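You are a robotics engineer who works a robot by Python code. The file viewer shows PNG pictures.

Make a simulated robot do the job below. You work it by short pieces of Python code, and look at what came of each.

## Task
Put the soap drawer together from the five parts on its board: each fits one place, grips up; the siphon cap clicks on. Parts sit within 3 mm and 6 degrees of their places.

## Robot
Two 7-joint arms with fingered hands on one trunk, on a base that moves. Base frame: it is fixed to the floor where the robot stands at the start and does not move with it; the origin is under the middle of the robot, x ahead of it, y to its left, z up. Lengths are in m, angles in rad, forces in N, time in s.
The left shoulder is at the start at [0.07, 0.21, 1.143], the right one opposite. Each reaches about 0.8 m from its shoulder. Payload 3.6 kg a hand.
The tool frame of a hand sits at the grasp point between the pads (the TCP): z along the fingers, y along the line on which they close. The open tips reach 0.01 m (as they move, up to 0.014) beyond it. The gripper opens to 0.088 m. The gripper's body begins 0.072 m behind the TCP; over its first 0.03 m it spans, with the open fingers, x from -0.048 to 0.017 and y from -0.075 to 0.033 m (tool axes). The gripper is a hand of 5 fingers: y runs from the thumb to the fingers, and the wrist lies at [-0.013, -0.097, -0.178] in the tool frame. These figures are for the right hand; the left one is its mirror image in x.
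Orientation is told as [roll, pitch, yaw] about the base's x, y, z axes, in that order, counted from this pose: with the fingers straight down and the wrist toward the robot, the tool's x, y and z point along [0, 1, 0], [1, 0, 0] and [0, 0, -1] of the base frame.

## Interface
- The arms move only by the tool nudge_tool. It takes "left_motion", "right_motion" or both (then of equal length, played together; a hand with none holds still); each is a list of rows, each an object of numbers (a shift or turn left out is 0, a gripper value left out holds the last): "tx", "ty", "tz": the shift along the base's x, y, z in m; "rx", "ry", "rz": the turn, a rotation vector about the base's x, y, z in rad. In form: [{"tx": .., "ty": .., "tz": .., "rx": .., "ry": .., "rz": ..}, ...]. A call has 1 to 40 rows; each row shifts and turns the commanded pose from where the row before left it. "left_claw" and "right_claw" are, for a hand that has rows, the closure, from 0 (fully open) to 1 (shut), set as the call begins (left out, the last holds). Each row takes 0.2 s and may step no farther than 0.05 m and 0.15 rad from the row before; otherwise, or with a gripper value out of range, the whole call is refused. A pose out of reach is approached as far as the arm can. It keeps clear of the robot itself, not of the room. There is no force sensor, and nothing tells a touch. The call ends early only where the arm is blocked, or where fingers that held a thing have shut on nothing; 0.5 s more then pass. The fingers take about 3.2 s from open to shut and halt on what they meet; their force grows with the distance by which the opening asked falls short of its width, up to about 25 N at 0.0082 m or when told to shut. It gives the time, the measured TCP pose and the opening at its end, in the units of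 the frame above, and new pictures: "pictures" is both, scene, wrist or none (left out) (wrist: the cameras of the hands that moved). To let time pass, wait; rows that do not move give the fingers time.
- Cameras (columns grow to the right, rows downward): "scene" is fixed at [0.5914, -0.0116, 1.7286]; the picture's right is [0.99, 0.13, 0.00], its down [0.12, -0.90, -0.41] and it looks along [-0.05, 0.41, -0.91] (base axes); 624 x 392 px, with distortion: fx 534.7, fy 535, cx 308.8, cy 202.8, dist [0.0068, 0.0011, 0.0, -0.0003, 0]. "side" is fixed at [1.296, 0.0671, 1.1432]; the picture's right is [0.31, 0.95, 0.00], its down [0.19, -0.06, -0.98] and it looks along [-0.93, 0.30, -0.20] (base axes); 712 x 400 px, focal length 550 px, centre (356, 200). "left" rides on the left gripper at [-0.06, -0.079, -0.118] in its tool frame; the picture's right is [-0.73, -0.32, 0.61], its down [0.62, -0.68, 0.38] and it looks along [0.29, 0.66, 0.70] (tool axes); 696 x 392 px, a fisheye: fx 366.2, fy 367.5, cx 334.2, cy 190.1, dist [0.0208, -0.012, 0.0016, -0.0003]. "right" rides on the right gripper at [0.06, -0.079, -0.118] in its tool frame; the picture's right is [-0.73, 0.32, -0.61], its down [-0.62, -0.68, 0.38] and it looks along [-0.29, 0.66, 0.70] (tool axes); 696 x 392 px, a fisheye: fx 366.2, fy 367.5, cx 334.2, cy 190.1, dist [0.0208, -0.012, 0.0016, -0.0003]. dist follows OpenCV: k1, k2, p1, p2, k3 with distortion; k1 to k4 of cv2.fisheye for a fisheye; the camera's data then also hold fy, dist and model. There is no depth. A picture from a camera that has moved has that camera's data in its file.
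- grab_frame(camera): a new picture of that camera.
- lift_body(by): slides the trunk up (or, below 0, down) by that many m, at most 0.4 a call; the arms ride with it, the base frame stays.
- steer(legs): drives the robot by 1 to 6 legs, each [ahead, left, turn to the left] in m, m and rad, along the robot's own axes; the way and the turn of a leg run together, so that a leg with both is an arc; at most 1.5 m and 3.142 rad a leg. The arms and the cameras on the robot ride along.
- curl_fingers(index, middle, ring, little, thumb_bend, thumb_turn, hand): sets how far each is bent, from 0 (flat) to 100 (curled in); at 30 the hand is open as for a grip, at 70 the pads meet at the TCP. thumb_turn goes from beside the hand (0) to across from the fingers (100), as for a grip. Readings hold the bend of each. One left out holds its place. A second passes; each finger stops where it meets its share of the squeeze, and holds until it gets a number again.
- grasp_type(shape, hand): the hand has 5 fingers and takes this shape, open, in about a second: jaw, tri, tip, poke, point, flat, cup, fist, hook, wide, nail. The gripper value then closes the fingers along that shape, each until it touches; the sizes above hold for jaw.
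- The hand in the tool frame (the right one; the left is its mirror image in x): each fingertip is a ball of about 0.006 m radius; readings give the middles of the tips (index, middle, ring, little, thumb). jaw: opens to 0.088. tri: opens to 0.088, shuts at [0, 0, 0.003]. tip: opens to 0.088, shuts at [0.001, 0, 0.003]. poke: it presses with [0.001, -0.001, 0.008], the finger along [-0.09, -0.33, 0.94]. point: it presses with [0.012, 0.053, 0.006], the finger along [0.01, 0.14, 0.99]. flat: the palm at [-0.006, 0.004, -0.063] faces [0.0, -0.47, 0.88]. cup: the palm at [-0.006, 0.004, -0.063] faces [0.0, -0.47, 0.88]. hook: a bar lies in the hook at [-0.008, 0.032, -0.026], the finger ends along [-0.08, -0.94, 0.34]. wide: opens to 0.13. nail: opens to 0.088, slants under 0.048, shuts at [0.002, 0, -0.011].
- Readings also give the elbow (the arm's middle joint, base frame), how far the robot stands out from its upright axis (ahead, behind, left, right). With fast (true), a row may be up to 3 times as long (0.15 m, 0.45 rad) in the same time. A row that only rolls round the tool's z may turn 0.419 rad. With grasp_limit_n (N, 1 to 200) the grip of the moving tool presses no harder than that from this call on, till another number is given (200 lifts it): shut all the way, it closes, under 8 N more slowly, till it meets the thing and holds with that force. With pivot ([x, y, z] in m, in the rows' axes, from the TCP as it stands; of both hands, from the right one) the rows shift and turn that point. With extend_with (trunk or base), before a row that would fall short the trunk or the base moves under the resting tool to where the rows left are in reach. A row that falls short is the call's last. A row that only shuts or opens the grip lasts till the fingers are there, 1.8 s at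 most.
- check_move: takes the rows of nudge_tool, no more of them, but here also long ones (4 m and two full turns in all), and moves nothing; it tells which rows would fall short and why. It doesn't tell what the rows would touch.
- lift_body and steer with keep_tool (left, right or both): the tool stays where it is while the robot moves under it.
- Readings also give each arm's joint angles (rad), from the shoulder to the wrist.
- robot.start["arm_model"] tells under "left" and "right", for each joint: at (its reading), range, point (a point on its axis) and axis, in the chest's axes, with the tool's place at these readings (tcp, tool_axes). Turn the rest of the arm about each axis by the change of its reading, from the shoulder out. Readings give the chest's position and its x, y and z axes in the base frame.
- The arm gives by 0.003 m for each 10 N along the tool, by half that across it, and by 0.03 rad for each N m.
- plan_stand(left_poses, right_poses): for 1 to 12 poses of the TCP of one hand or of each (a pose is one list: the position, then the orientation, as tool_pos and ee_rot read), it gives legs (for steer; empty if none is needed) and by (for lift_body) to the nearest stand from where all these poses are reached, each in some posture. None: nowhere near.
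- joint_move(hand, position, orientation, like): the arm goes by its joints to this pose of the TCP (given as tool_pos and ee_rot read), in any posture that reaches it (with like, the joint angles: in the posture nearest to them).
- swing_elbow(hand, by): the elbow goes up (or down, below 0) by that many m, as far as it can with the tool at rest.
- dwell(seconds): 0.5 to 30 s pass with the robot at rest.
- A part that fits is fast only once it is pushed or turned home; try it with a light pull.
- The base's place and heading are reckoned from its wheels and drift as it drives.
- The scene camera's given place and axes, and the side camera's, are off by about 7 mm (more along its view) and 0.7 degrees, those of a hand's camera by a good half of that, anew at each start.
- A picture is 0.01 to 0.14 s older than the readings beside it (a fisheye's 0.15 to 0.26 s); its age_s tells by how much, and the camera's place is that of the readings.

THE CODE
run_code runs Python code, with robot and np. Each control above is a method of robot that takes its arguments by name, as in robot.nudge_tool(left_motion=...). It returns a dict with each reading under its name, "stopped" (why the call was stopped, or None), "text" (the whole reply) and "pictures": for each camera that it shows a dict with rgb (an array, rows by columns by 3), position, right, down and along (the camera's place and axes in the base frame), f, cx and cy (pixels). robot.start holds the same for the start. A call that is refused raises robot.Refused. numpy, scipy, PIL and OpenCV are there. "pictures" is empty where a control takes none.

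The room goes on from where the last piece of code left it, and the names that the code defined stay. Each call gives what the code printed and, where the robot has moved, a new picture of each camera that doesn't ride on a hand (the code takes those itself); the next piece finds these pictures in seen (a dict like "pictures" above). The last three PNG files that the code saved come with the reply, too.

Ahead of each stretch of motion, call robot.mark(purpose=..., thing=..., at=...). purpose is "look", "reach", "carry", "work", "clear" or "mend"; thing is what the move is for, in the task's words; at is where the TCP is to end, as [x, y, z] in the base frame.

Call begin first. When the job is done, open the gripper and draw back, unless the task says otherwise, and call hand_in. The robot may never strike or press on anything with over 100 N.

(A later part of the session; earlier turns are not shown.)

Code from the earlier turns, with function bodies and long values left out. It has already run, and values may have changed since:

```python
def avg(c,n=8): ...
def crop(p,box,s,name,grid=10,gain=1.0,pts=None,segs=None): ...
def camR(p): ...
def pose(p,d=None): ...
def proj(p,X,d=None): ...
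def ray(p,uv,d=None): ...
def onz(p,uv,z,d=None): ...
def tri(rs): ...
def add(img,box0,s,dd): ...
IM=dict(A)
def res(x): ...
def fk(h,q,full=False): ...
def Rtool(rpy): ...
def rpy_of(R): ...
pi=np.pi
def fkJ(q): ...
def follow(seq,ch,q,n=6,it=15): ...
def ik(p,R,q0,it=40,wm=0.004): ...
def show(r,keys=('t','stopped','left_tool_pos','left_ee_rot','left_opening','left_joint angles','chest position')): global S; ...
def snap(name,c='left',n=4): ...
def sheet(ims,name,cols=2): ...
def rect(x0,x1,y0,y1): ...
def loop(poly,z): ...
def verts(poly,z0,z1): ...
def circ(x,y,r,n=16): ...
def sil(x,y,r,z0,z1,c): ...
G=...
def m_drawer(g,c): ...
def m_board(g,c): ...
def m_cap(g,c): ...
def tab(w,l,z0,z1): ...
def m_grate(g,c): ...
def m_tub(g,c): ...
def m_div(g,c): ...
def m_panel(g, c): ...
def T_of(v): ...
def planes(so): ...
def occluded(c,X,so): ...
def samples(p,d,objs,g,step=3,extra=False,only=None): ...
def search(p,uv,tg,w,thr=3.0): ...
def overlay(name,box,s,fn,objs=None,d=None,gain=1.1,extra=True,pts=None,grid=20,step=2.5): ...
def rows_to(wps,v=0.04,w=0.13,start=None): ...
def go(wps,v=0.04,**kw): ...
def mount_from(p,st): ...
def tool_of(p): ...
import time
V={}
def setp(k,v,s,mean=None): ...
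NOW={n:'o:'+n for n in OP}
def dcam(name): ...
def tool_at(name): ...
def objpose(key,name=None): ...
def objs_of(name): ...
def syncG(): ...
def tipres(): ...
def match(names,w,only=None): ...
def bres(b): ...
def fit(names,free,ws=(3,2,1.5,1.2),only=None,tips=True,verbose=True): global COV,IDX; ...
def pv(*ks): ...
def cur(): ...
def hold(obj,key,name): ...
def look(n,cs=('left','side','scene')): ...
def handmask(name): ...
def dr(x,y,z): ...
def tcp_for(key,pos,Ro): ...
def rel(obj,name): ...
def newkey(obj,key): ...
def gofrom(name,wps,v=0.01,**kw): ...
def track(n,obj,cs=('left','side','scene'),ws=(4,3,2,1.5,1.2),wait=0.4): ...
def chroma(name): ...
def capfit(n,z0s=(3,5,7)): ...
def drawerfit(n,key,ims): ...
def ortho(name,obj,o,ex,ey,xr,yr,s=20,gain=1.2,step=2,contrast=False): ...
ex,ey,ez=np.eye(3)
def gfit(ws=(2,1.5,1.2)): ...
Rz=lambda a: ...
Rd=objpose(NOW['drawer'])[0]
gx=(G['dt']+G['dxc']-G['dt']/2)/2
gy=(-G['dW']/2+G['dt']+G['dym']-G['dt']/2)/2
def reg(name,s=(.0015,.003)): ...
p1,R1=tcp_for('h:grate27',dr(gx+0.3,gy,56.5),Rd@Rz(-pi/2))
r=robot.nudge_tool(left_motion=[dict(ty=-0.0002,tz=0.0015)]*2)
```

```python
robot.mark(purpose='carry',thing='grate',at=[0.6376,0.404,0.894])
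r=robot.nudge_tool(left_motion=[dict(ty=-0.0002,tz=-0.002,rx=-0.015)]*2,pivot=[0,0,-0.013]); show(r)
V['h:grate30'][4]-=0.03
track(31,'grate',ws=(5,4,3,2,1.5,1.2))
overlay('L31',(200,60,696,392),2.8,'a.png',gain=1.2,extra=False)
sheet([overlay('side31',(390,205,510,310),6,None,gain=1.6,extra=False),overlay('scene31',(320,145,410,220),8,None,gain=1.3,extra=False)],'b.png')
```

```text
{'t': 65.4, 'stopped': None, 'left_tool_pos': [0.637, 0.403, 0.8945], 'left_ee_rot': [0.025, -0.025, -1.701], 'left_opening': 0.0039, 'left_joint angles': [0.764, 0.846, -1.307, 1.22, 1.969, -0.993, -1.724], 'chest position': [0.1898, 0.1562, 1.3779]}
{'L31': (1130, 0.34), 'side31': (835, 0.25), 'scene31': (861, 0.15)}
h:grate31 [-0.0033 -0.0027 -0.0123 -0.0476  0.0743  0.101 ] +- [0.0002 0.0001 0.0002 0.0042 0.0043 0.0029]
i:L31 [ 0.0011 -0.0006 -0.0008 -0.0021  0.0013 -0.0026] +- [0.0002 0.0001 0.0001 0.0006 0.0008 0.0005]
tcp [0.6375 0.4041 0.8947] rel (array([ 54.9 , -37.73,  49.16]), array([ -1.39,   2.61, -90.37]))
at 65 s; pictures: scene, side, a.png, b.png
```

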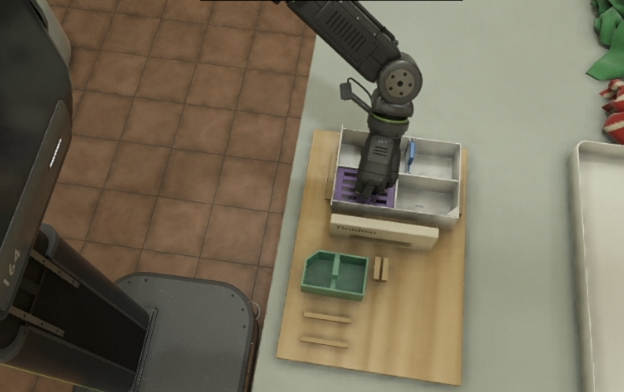

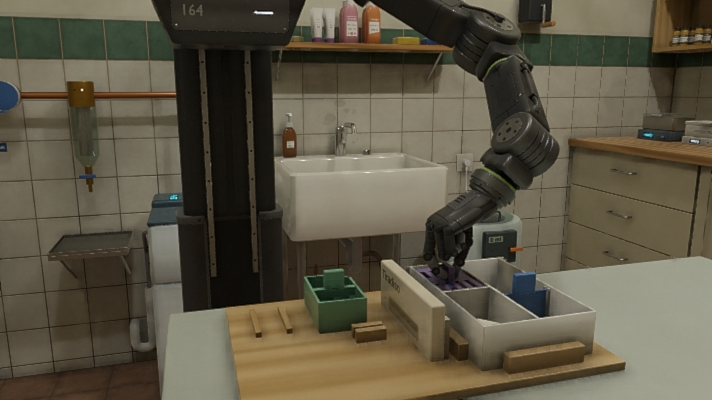

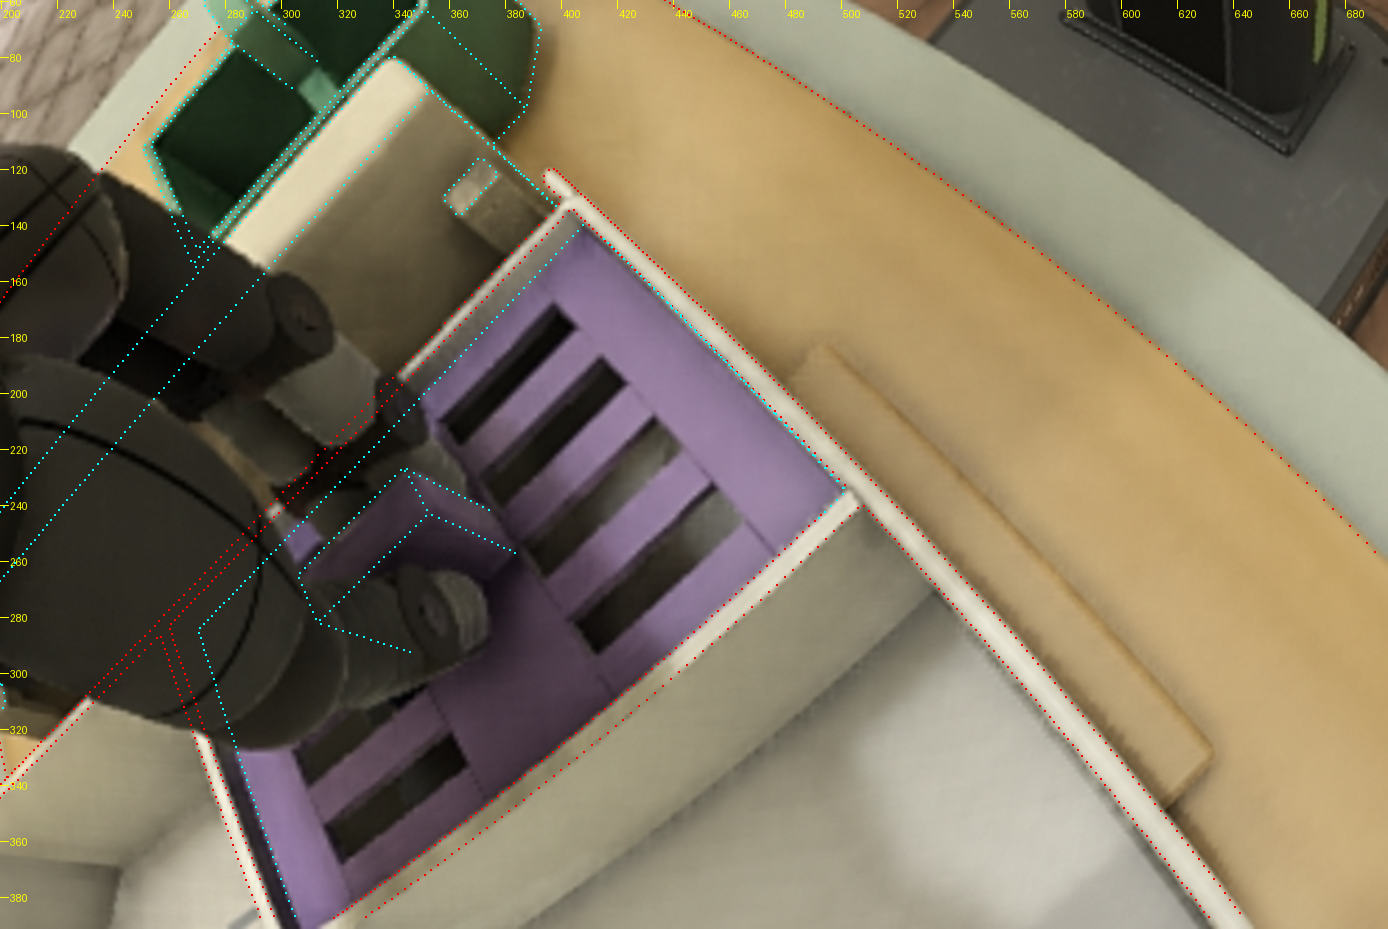

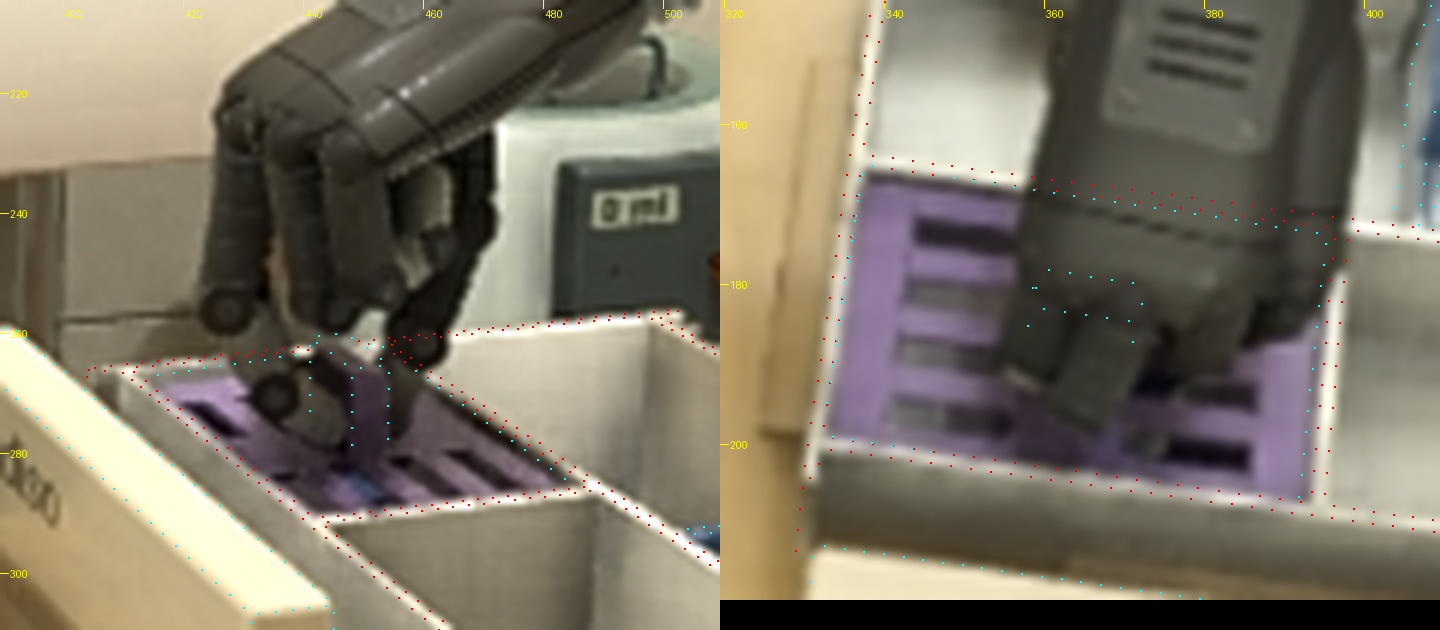

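```python
Rp,tp=objpose('o:panel'); pg=tp+Rp@np.array([-G['pT']/2,0,58.5])/1000; yawp=V['o:panel'][2]-pi; print(pg,yawp)
for extra in (0,-0.08):
    yd=V[NOW['drawer']][2]-pi+extra
    ph=dr(-9.5,0,58.5+64)
    wps=[(cur()[0]+[0,0,0.04],None),(pg+[0,0,0.035],[0,0,yawp]),(pg,None),(pg+[0,0,0.09],None),(ph+[0.03,-0.02,0.028],[0,0,-2.6]),(ph+[0,0,0.02],[0,0,yd]),(ph,None),(ph-[0,0,0.056],None)]
    rows=rows_to(wps,v=0.05,w=0.15); print(len(rows),robot.check_move(left_motion=rows)['text'])
sheet([ortho('L9','panel',(0,-76.5,0),ex,ez,(-6,16),(-2,54),s=14,contrast=True),ortho('L10','panel',(0,-76.5,0),ex,ez,(-6,16),(-2,54),s=14,contrast=True),ortho('L3','panel',(0,-76.5,0),ex,ez,(-6,16),(-2,54),s=14,contrast=True),ortho('L18','panel',(0,-76.5,0),ex,ez,(-6,16),(-2,54),s=14,contrast=True),ortho('side','panel',(0,-87,0),ex,ez,(-6,16),(-2,54),s=14,contrast=True)],'a.png',5)
sheet([ortho(n,'panel',(0,0,49.6),ex,ey,(-6,14),(70,93),s=18,contrast=True) for n in ('L9','L12','L28')]+[ortho(n,'drawer',(0,0,54.5),ex,ey,(-6,14),(-90,-67),s=18,contrast=True) for n in ('L9','L12','L28')],'b.png',3)
sheet([crop(IM['L18'],(490,50,600,170),6,None,gain=1.8),crop(IM['L21'],(450,0,570,130),6,None,gain=1.8)],'c.png')
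```

```text
[0.6737 0.3317 0.8915] -1.5930026006232965
20 every row is in reach
left fingertips at the last pose, as now bent (base frame): [[0.563, 0.454, 0.894], [0.565, 0.441, 0.895], [0.574, 0.425, 0.953], [0.575, 0.415, 0.957], [0.582, 0.448, 0.895]]
21 every row is in reach
left fingertips at the last pose, as now bent (base frame): [[0.564, 0.455, 0.894], [0.564, 0.442, 0.895], [0.573, 0.425, 0.953], [0.573, 0.415, 0.957], [0.582, 0.447, 0.895]]
at 65 s; pictures: scene, side, a.png, b.png, c.png
```

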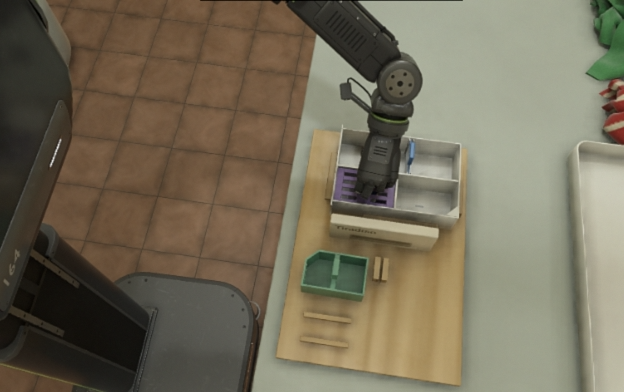

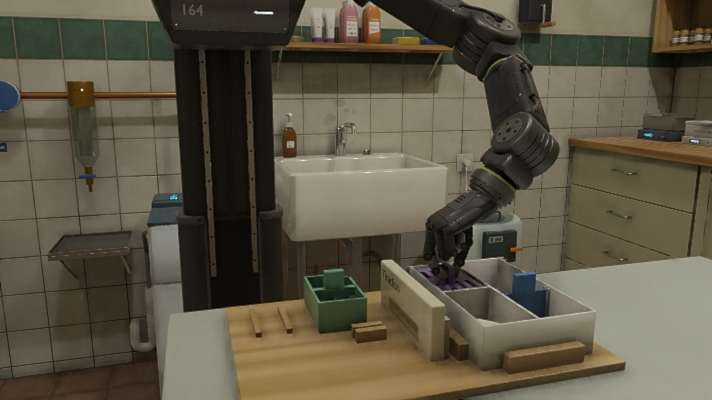

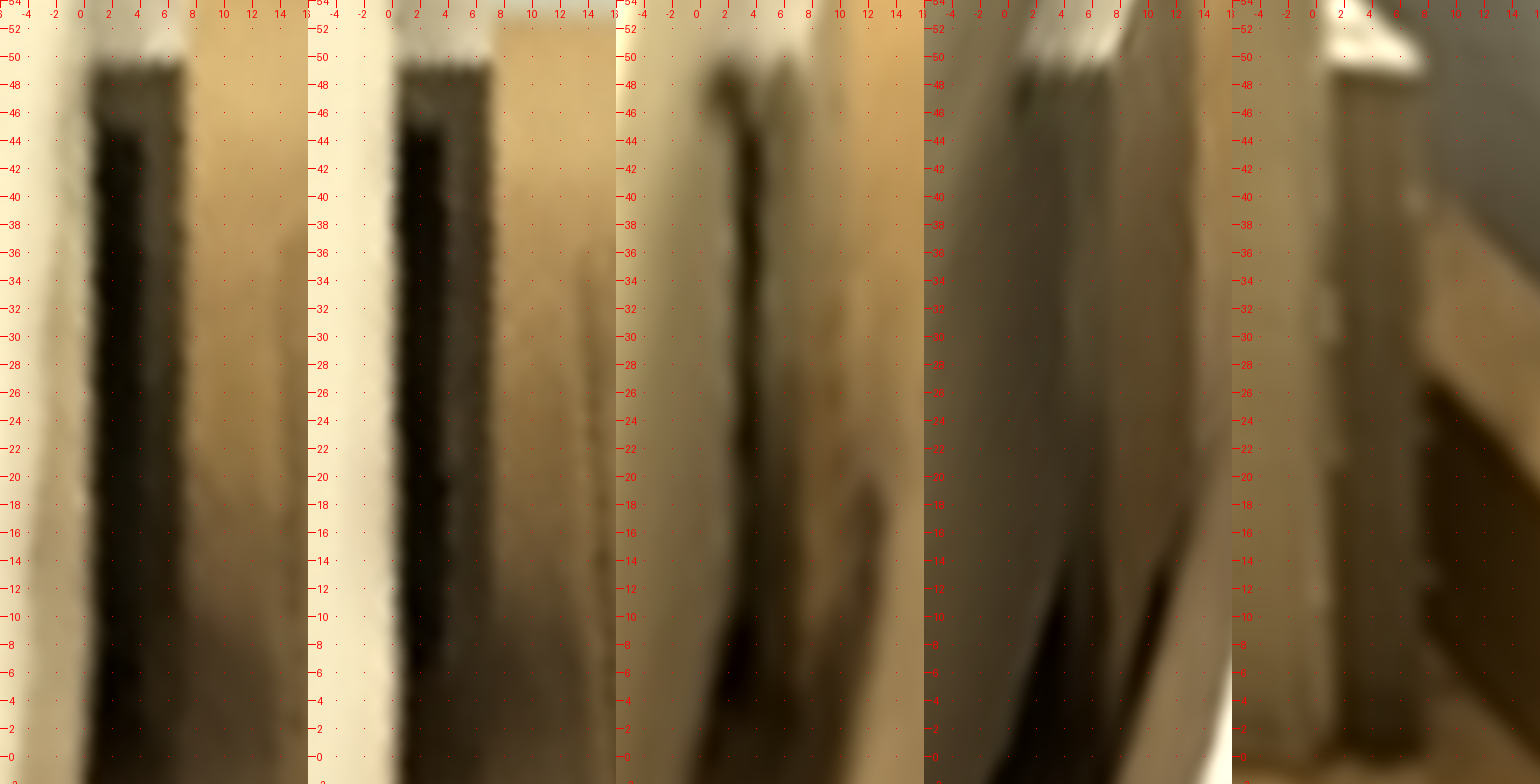

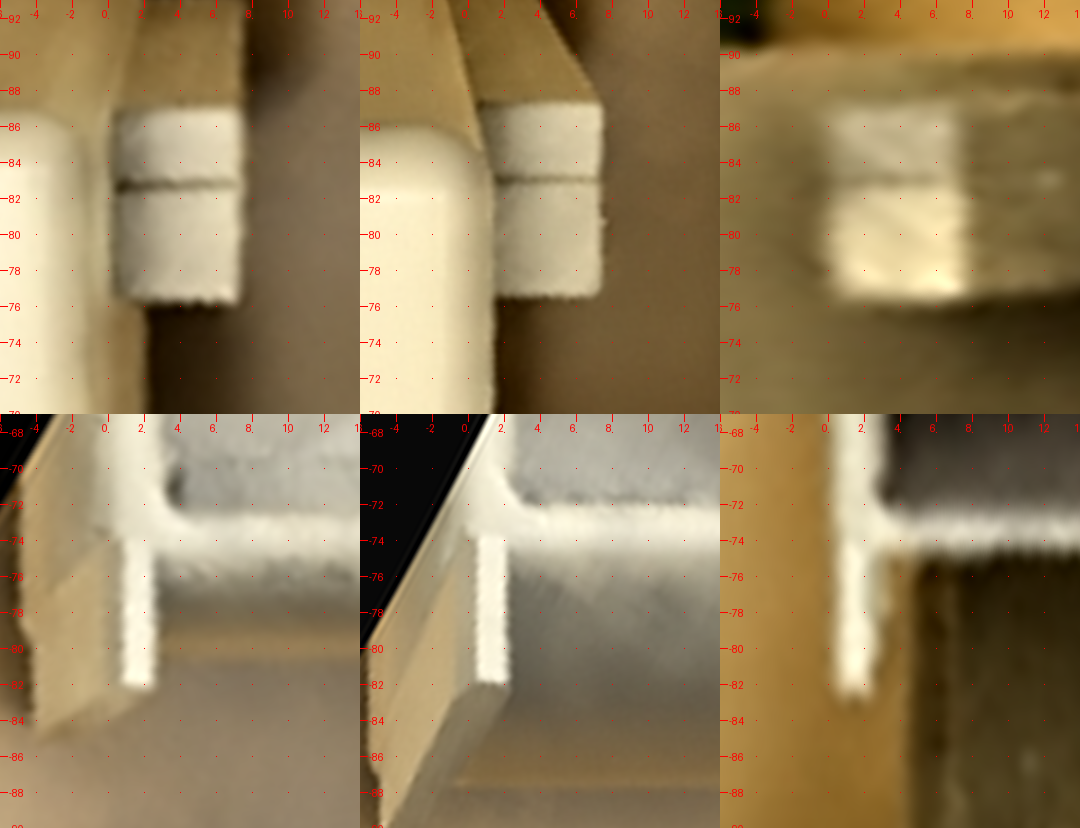

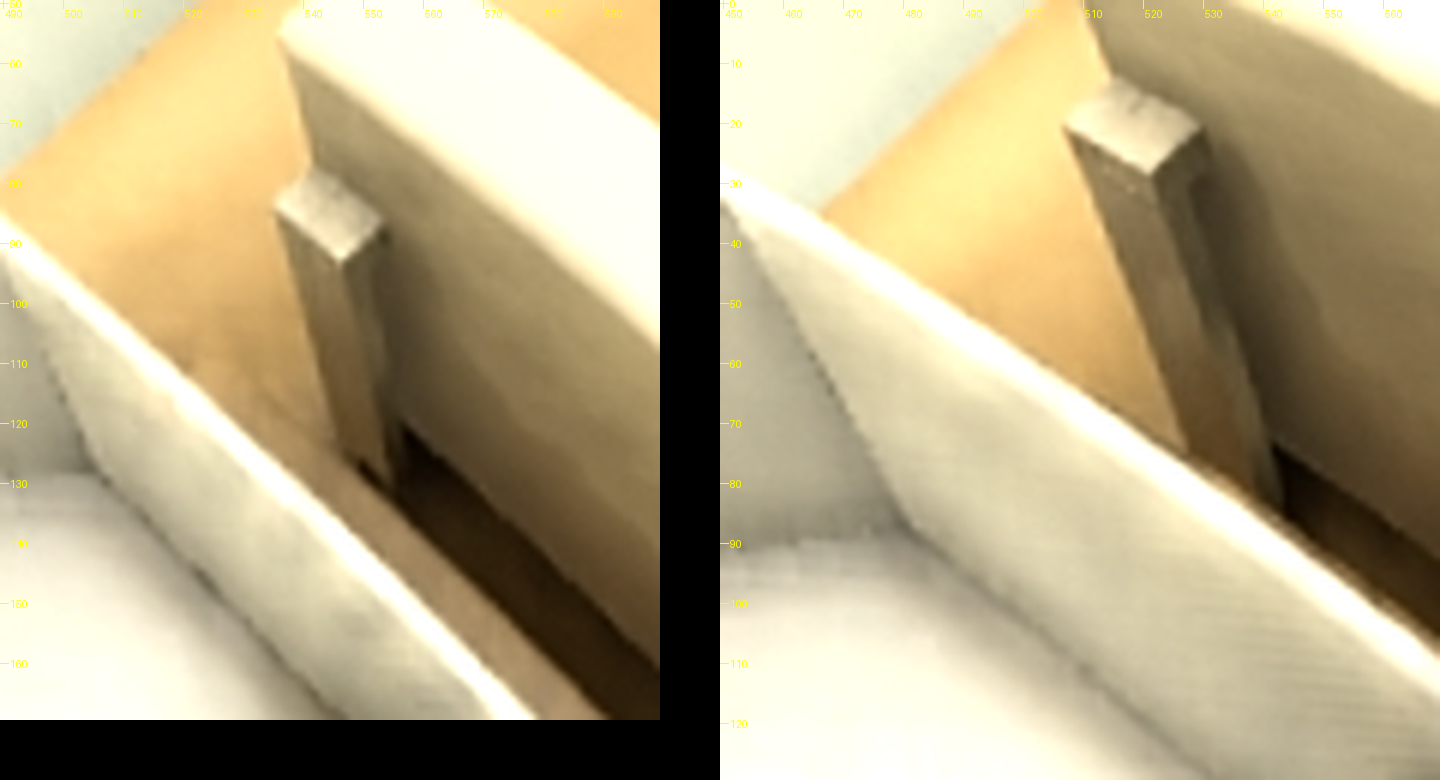

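```python
robot.mark(purpose='clear',thing='grate',at=[0.638,0.404,0.925])
r=robot.nudge_tool(left_motion=[dict(tz=0.0003),dict(tz=0.001,ty=0.0005),dict(tz=0.002,ty=0.0005)],left_claw=0.61); show(r)
setp('w:grateS',np.r_[dr(55.2,-38.5,47.5),0,0,V[NOW['drawer']][2]-pi/2],np.array([.002,.002,.003,.04,.04,.03])); NOW['grate']='w:grateS'
robot.mark(purpose='reach',thing='front panel',at=pg.tolist())
p0,_=cur()
go([(p0+[0,0,0.028],None,0.014),(pg+[-0.005,0.012,0.036],[0,0,yawp],0.025),(pg+[0,0,0.028],None,0.012)])
time.sleep(0.4); nm=look(32)
fit(nm,lambda k:k in('i:L32','w:grateS'),ws=(5,4,3,2,1.5),tips=False); pv('i:L32'); print(tool_at('L32')[1],rpy_of(tool_at('L32')[0]),rel('grate','L32'))
overlay('L32',(200,0,696,392),2.8,'a.png',gain=1.2,extra=False)
overlay('side32',(370,220,610,380),5,'b.png',extra=False)
```

```text
{'t': 67.6, 'stopped': None, 'left_tool_pos': [0.6393, 0.4039, 0.8962], 'left_ee_rot': [0.025, -0.029, -1.699], 'left_opening': 0.0326, 'left_joint angles': [0.768, 0.85, -1.306, 1.225, 1.967, -0.997, -1.719], 'chest position': [0.1898, 0.156, 1.3779]}
{'t': 69.6, 'stopped': None, 'left_tool_pos': [0.6745, 0.3307, 0.9195], 'left_ee_rot': [-0.002, -0.009, -1.595], 'left_opening': 0.0326, 'left_joint angles': [0.873, 0.723, -1.361, 1.248, 1.862, -0.93, -1.41], 'chest position': [0.1889, 0.1548, 1.3786]}
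{'L32': (1387, 0.26), 'side32': (869, 0.25), 'scene32': (771, 0.16)}
i:L32 [-0.0003 -0.0006 -0.0009 -0.0005 -0.0023 -0.0003] +- [0.0002 0.0001 0.0001 0.0006 0.0008 0.0005]
[0.6739 0.3333 0.9201] [-0.0001 -0.011  -1.5977] (array([ 55.27, -39.08,  47.37]), array([ -0.7 ,  -1.59, -89.49]))
at 70 s; pictures: scene, side, a.png, b.png
```

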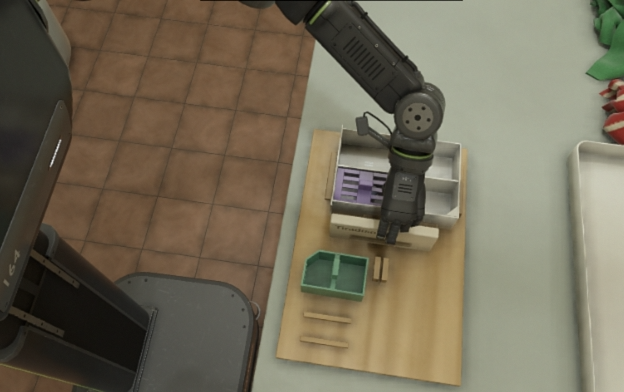

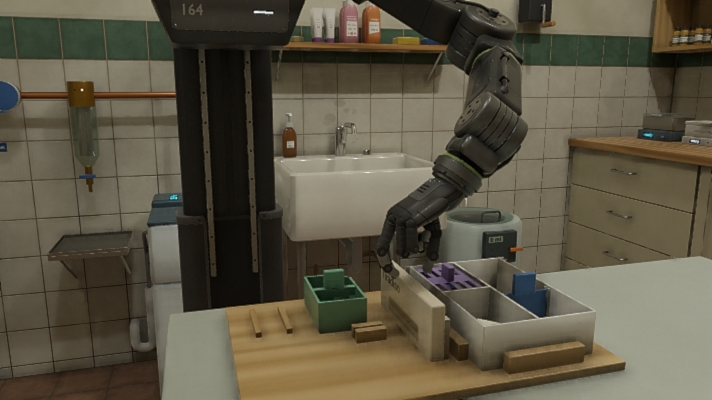

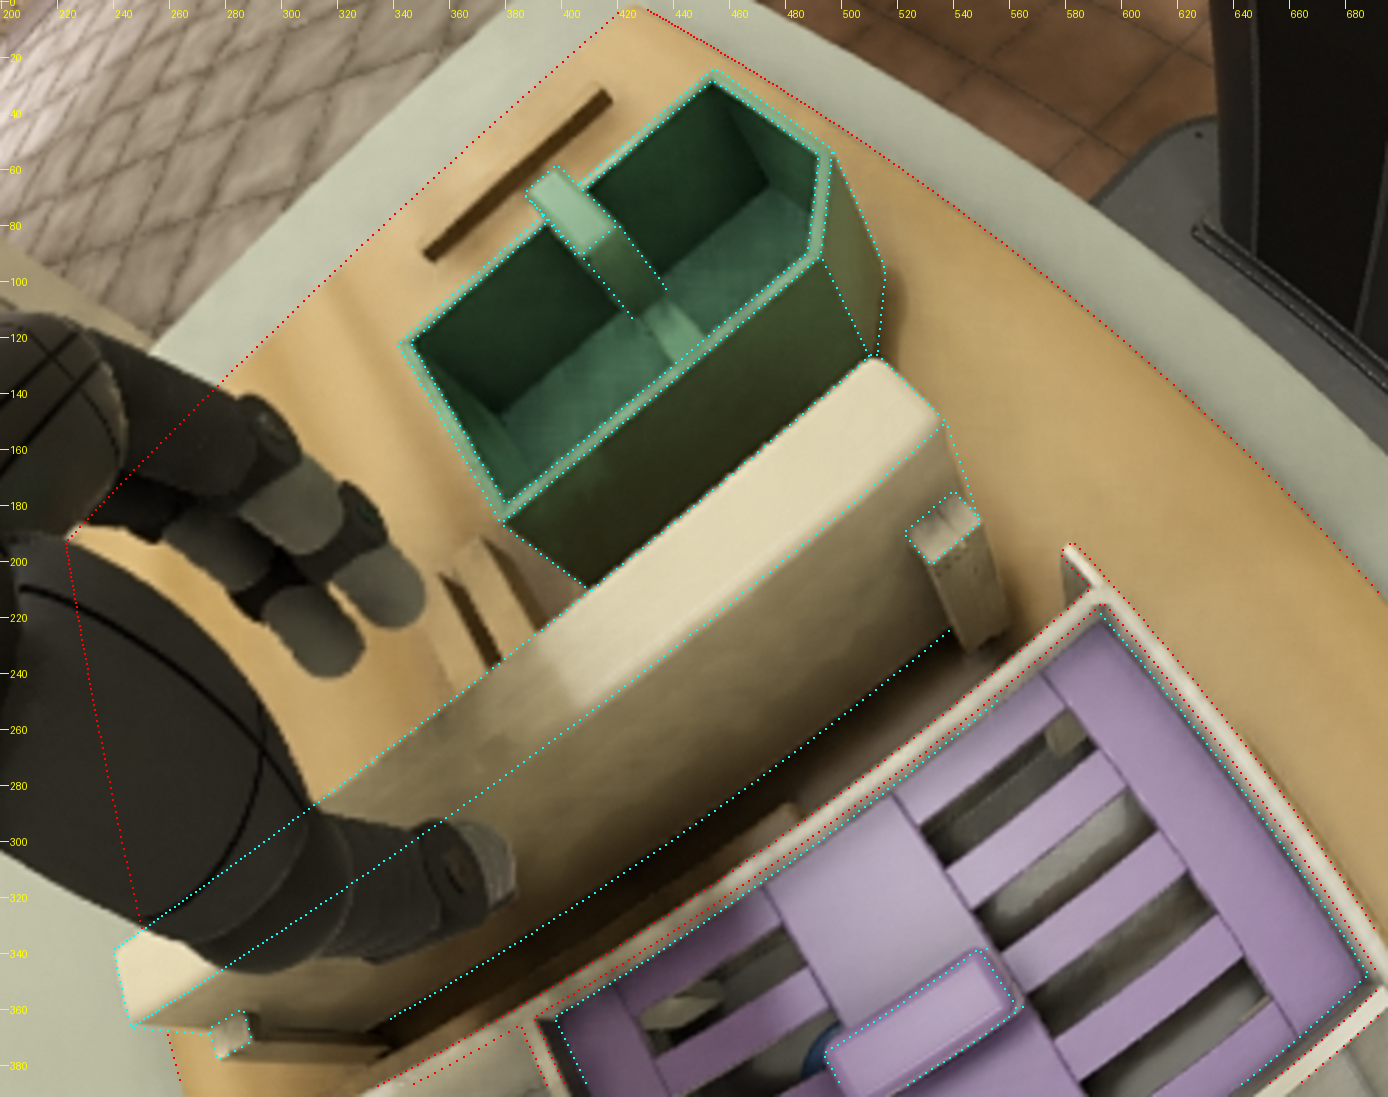

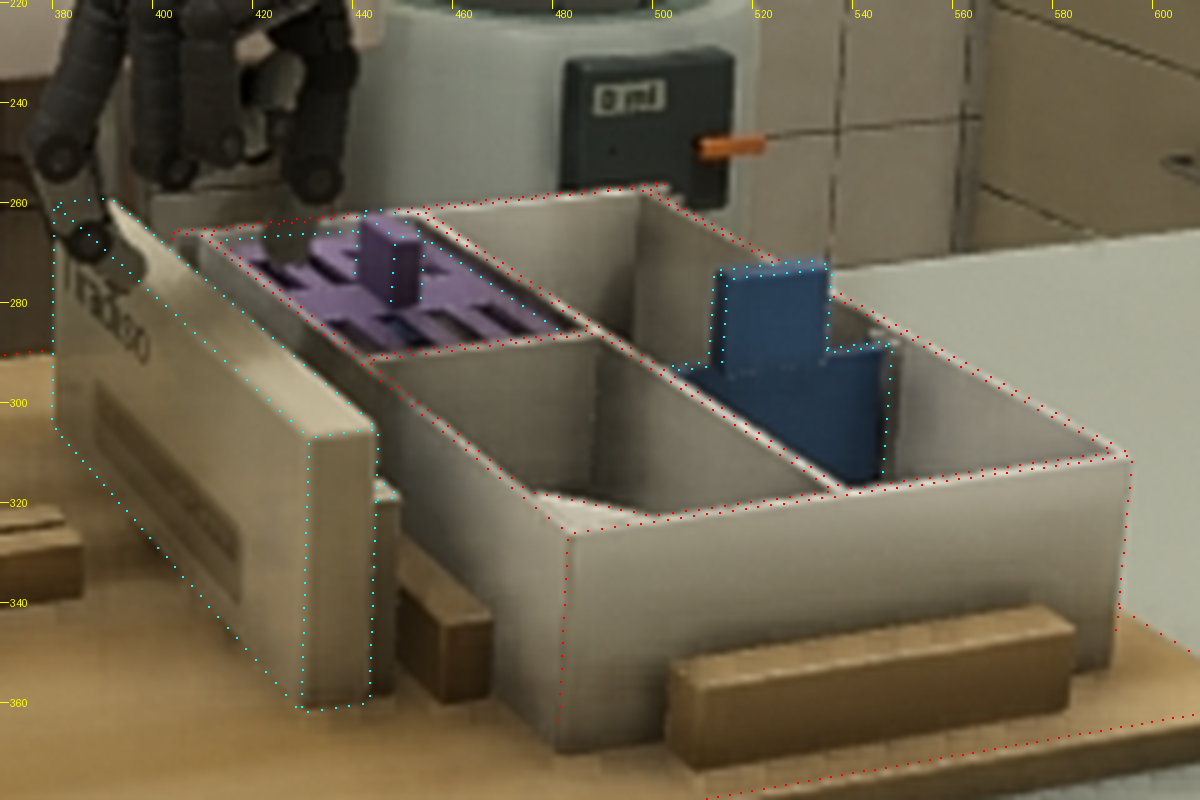

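```python
gofrom('L32',[(pg+[0,0.0005,0.0005],[0,0,yawp],0.01)])
r=robot.nudge_tool(left_motion=[{}],left_claw=1.0,grasp_limit_n=12); show(r); print(r['left_fingertips'])
nm=look(33); fit(['L33'],lambda k:k=='i:L33',ws=(5,4,3,2,1.5),tips=False,only=['board','tub','drawer','grate']); hold('panel','h:panel33','L33'); print(V['h:panel33'])
track(34,'panel',wait=0,ws=(8,6,4,3,2,1.5,1.2))
overlay('L34',(150,0,696,392),2.5,'a.png',gain=1.2,extra=False)
```

```text
{'t': 70.7, 'stopped': None, 'left_tool_pos': [0.6739, 0.331, 0.8895], 'left_ee_rot': [-0.008, 0.007, -1.59], 'left_opening': 0.0326, 'left_joint angles': [0.836, 0.665, -1.356, 1.15, 1.854, -0.913, -1.457], 'chest position': [0.1887, 0.1548, 1.3786]}
{'t': 72.6, 'stopped': None, 'left_tool_pos': [0.6738, 0.3305, 0.8899], 'left_ee_rot': [-0.008, 0.007, -1.59], 'left_opening': 0.0101, 'left_joint angles': [0.836, 0.665, -1.358, 1.154, 1.852, -0.913, -1.454], 'chest position': [0.1887, 0.1548, 1.3785]}
[[-0.0083, 0.0113, 0.0041], [0.0082, 0.0123, 0.0021], [0.0199, -0.006, -0.0509], [0.0297, -0.0062, -0.0563], [0.0004, -0.0137, 0.0035]]
{'L33': (1032, 0.28)}
[-0.0094  0.0005 -0.0583 -0.0044  0.0041  3.1384]
{'L34': (1235, 0.26), 'side34': (810, 0.24), 'scene34': (742, 0.17)}
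h:panel34 [-0.0095  0.0007 -0.0579 -0.0024  0.003   3.1242] +- [0.0001 0.0001 0.0001 0.002  0.0023 0.0012]
i:L34 [ 0.0006  0.0006  0.0001 -0.0019 -0.0014  0.0002] +- [0.0001 0.0001 0.0001 0.0005 0.0007 0.0005]
tcp [0.6735 0.3307 0.8913] rel (array([  94.66, -103.93,    0.45]), array([ 0.12, -0.06, 88.98]))
at 73 s; pictures: scene, side, a.png
```

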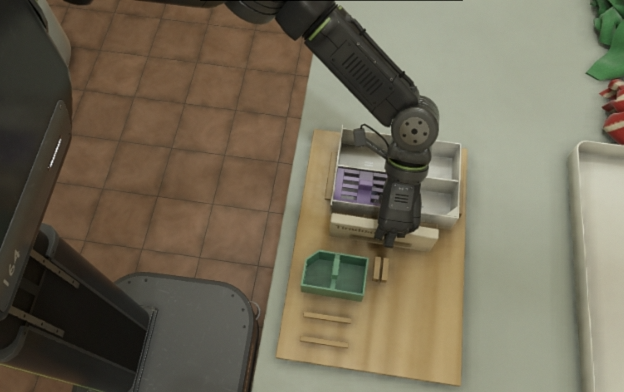

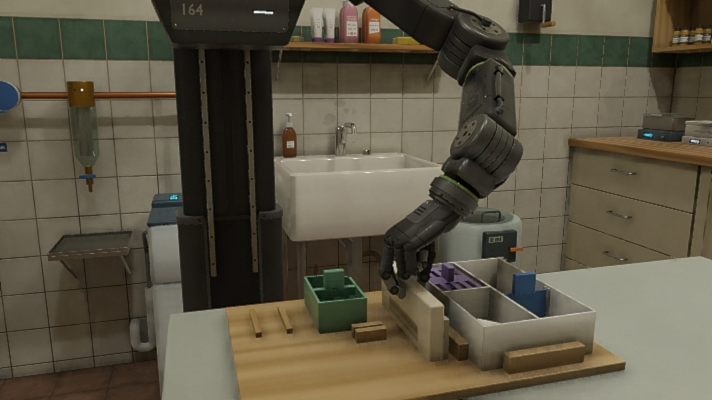

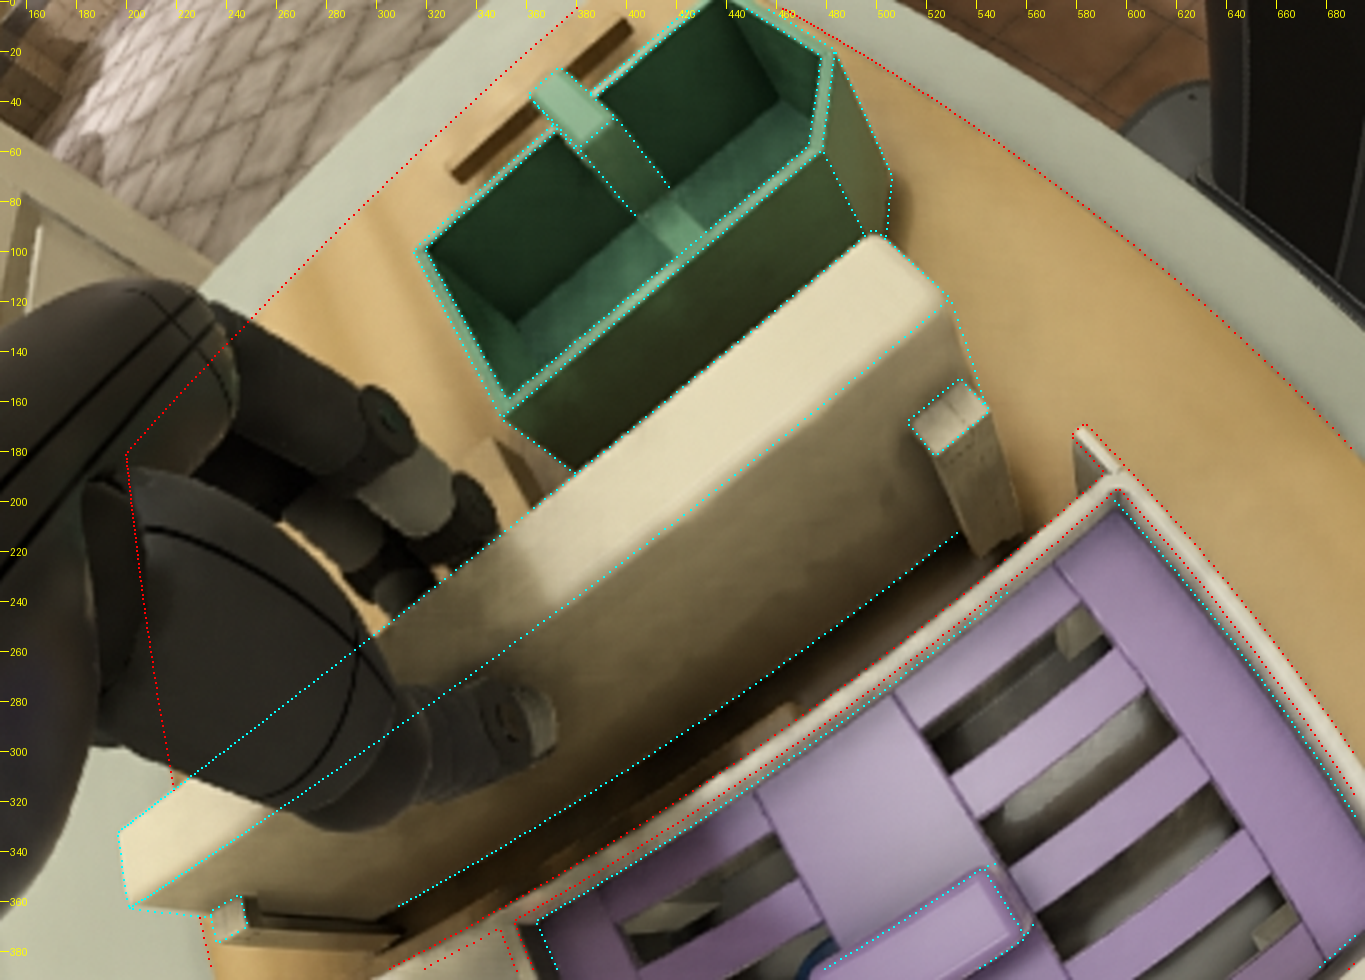

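```python
p1,R1=tcp_for('h:panel34',dr(-0.7,0,67),Rd); print(p1,rpy_of(R1))
p0=tool_at('L34')[1]
wps=[(p0+[0,0,0.014],None,0.007),(p0+[0,0,0.075],None,0.025),(p0+[-0.015,0.012,0.093],[0,0,-1.72],0.03),([0.59,0.425,0.984],[0,0,-2.85],0.03),(p1+[0,0,0.018],R1,0.02),(p1,R1,0.009)]
print(robot.check_move(left_motion=rows_to(wps))['text'])
robot.mark(purpose='carry',thing='front panel',at=(p1-[0,0,0.058]).tolist())
gofrom('L34',wps); print(S['left_fingertips'])
```

```text
[0.571  0.4466 0.958 ] [-0.0036  0.0028  3.1404]
every row is in reach
left fingertips at the last pose, as now bent (base frame): [[0.56, 0.454, 0.953], [0.559, 0.438, 0.954], [0.577, 0.426, 1.008], [0.578, 0.416, 1.013], [0.585, 0.446, 0.954]]
{'t': 77.7, 'stopped': None, 'left_tool_pos': [0.5683, 0.4458, 0.9588], 'left_ee_rot': [-0.005, 0.001, 3.143], 'left_opening': 0.0101, 'left_joint angles': [1.459, 0.766, -2.229, 1.497, 1.97, -1.347, -2.58], 'chest position': [0.1886, 0.1558, 1.3796]}
[[-0.0069, 0.011, 0.0038], [0.0082, 0.0123, 0.0021], [0.0215, -0.0039, -0.0553], [0.0313, -0.0052, -0.0589], [0.0003, -0.0137, 0.0038]]
at 78 s; pictures: scene, side
```

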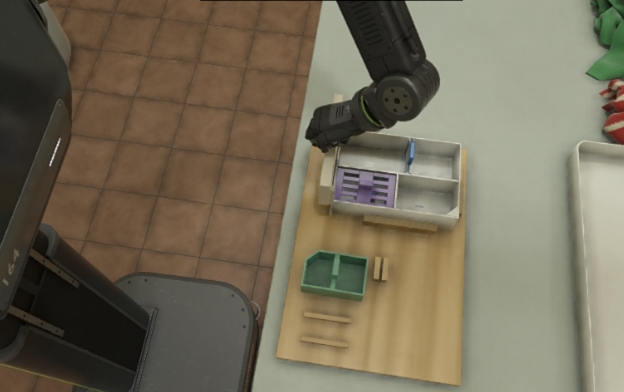

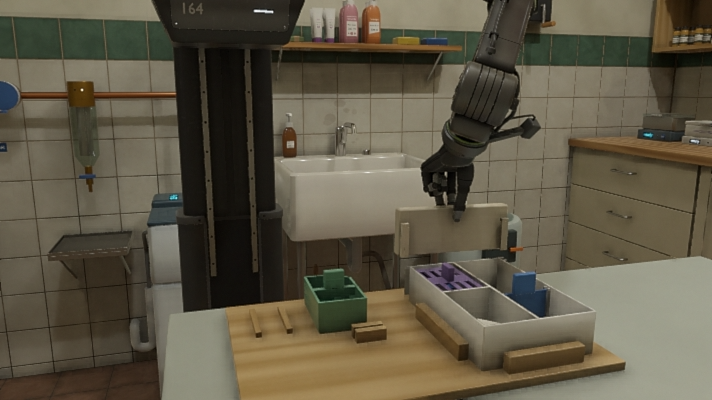

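```python
track(35,'panel',wait=0,ws=(10,8,6,4,3,2,1.5,1.2))
overlay('L35',(150,0,696,392),2.5,'a.png',gain=1.2)
sheet([overlay('side35',(370,160,530,300),4.5,None,gain=1.4,extra=False),overlay('scene35',(295,80,385,215),5,None,gain=1.2,extra=False)],'b.png')
```

```text
{'L35': (632, 0.38), 'side35': (899, 0.25), 'scene35': (830, 0.18)}
h:panel35 [-0.0093  0.002  -0.0581 -0.0229  0.0097  3.1225] +- [0.0001 0.0001 0.0001 0.0023 0.0024 0.0014]
i:L35 [ 0.     -0.0002 -0.0001  0.0023 -0.002   0.0043] +- [0.0003 0.0004 0.0002 0.0016 0.0015 0.0012]
tcp [0.5701 0.446  0.9606] rel (array([-1.9 , -2.13, 69.38]), array([-1.3 ,  0.54, -0.4 ]))
at 78 s; pictures: a.png, b.png
```

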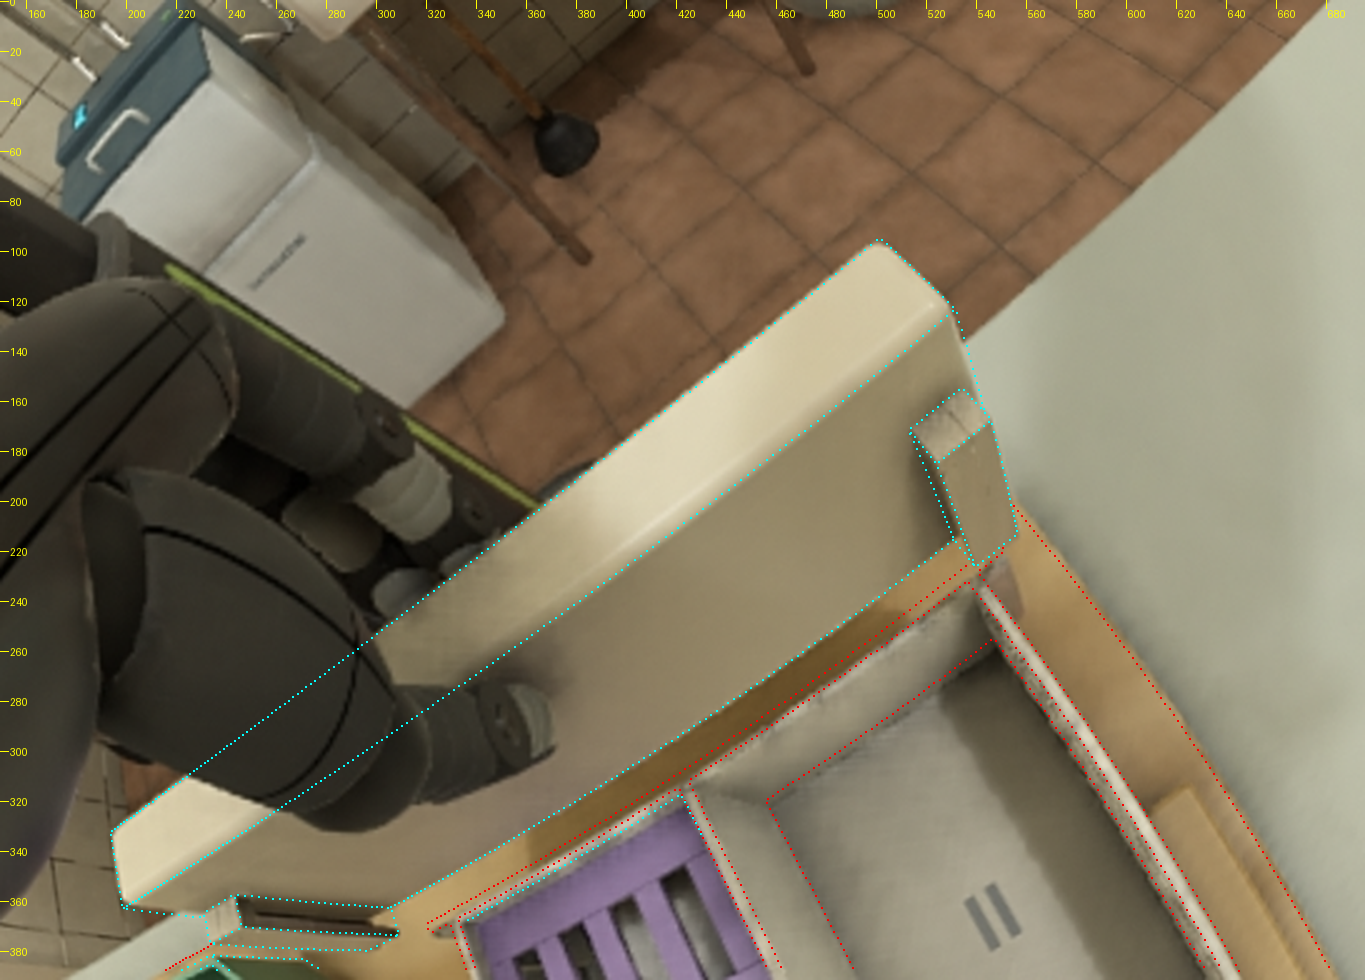

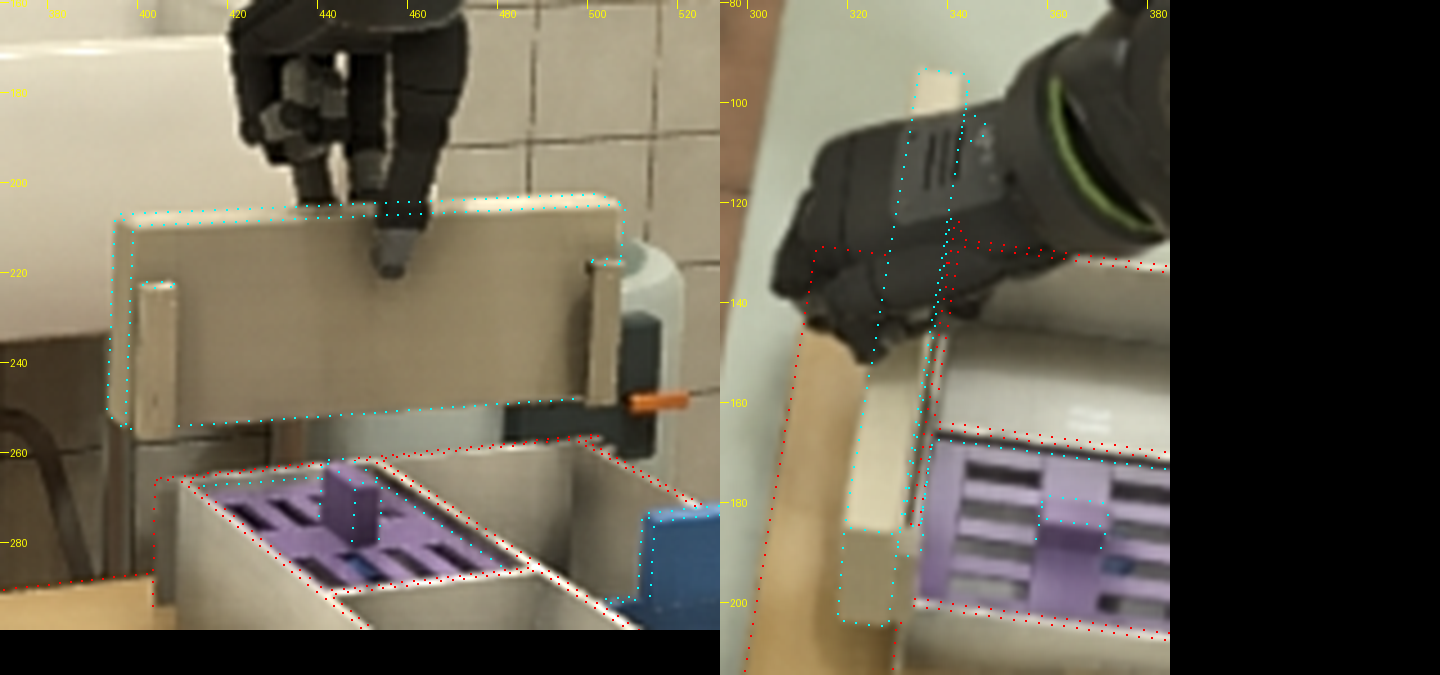

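```python
ON=['drawer','board','panel','tub']
fit(['L32','L34','side35','scene35'],lambda k:k=='w:grateS',ws=(6,5,4,3,2),tips=False,only=['grate']); print(rel('grate','L35'))
best=[]
for dd in ([0,0,0],[0,-.001,0],[-.0007,-.0015,0],[-.001,-.002,0]):
    V['i:L35'][:]=0; V['i:L35'][:3]+=dd
    fit(['L35','side35','scene35'],lambda k:k in('h:panel35','i:L35'),ws=(3,2,2,1.5,1.2),tips=False,only=ON); print(V['i:L35'],rel('panel','L35'))
sheet([crop(IM['L35'],(280,340,360,392),9,None,gain=1.4),overlay('L35',(280,340,360,392),9,None,gain=1.4),crop(IM['L35'],(500,195,580,255),9,None,gain=1.3),overlay('L35',(500,195,580,255),9,None,gain=1.3)],'a.png')
sheet([crop(IM['L35'],(380,280,470,350),8,None,gain=1.3),overlay('L35',(380,280,470,350),8,None,gain=1.3)],'b.png')
```

```text
{'L32': (199, 0.27), 'L34': (191, 0.34), 'side35': (41, 0.49), 'scene35': (54, 0.25)}
(array([ 55.18, -39.07,  47.55]), array([ -0.82,  -1.35, -89.5 ]))
{'L35': (601, 0.39), 'side35': (811, 0.25), 'scene35': (740, 0.17)}
[ 0.     -0.0002 -0.      0.0024 -0.0017  0.0046] (array([-1.95, -2.11, 69.36]), array([-1.3 ,  0.53, -0.41]))
{'L35': (588, 0.37), 'side35': (810, 0.25), 'scene35': (739, 0.16)}
[-0.     -0.0004  0.0001  0.002  -0.0019  0.0045] (array([-2.07, -2.11, 69.37]), array([-1.31,  0.49, -0.39]))
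{'L35': (691, 0.38), 'side35': (809, 0.27), 'scene35': (738, 0.17)}
[-0.0002 -0.0017  0.0009 -0.001  -0.0054  0.001 ] (array([-3.27, -2.32, 69.37]), array([-1.59,  0.35,  0.07]))
{'L35': (691, 0.38), 'side35': (809, 0.27), 'scene35': (738, 0.17)}
[-0.0001 -0.0017  0.001  -0.001  -0.0057  0.001 ] (array([-3.29, -2.31, 69.33]), array([-1.55,  0.38,  0.06]))
at 78 s; pictures: a.png, b.png
```

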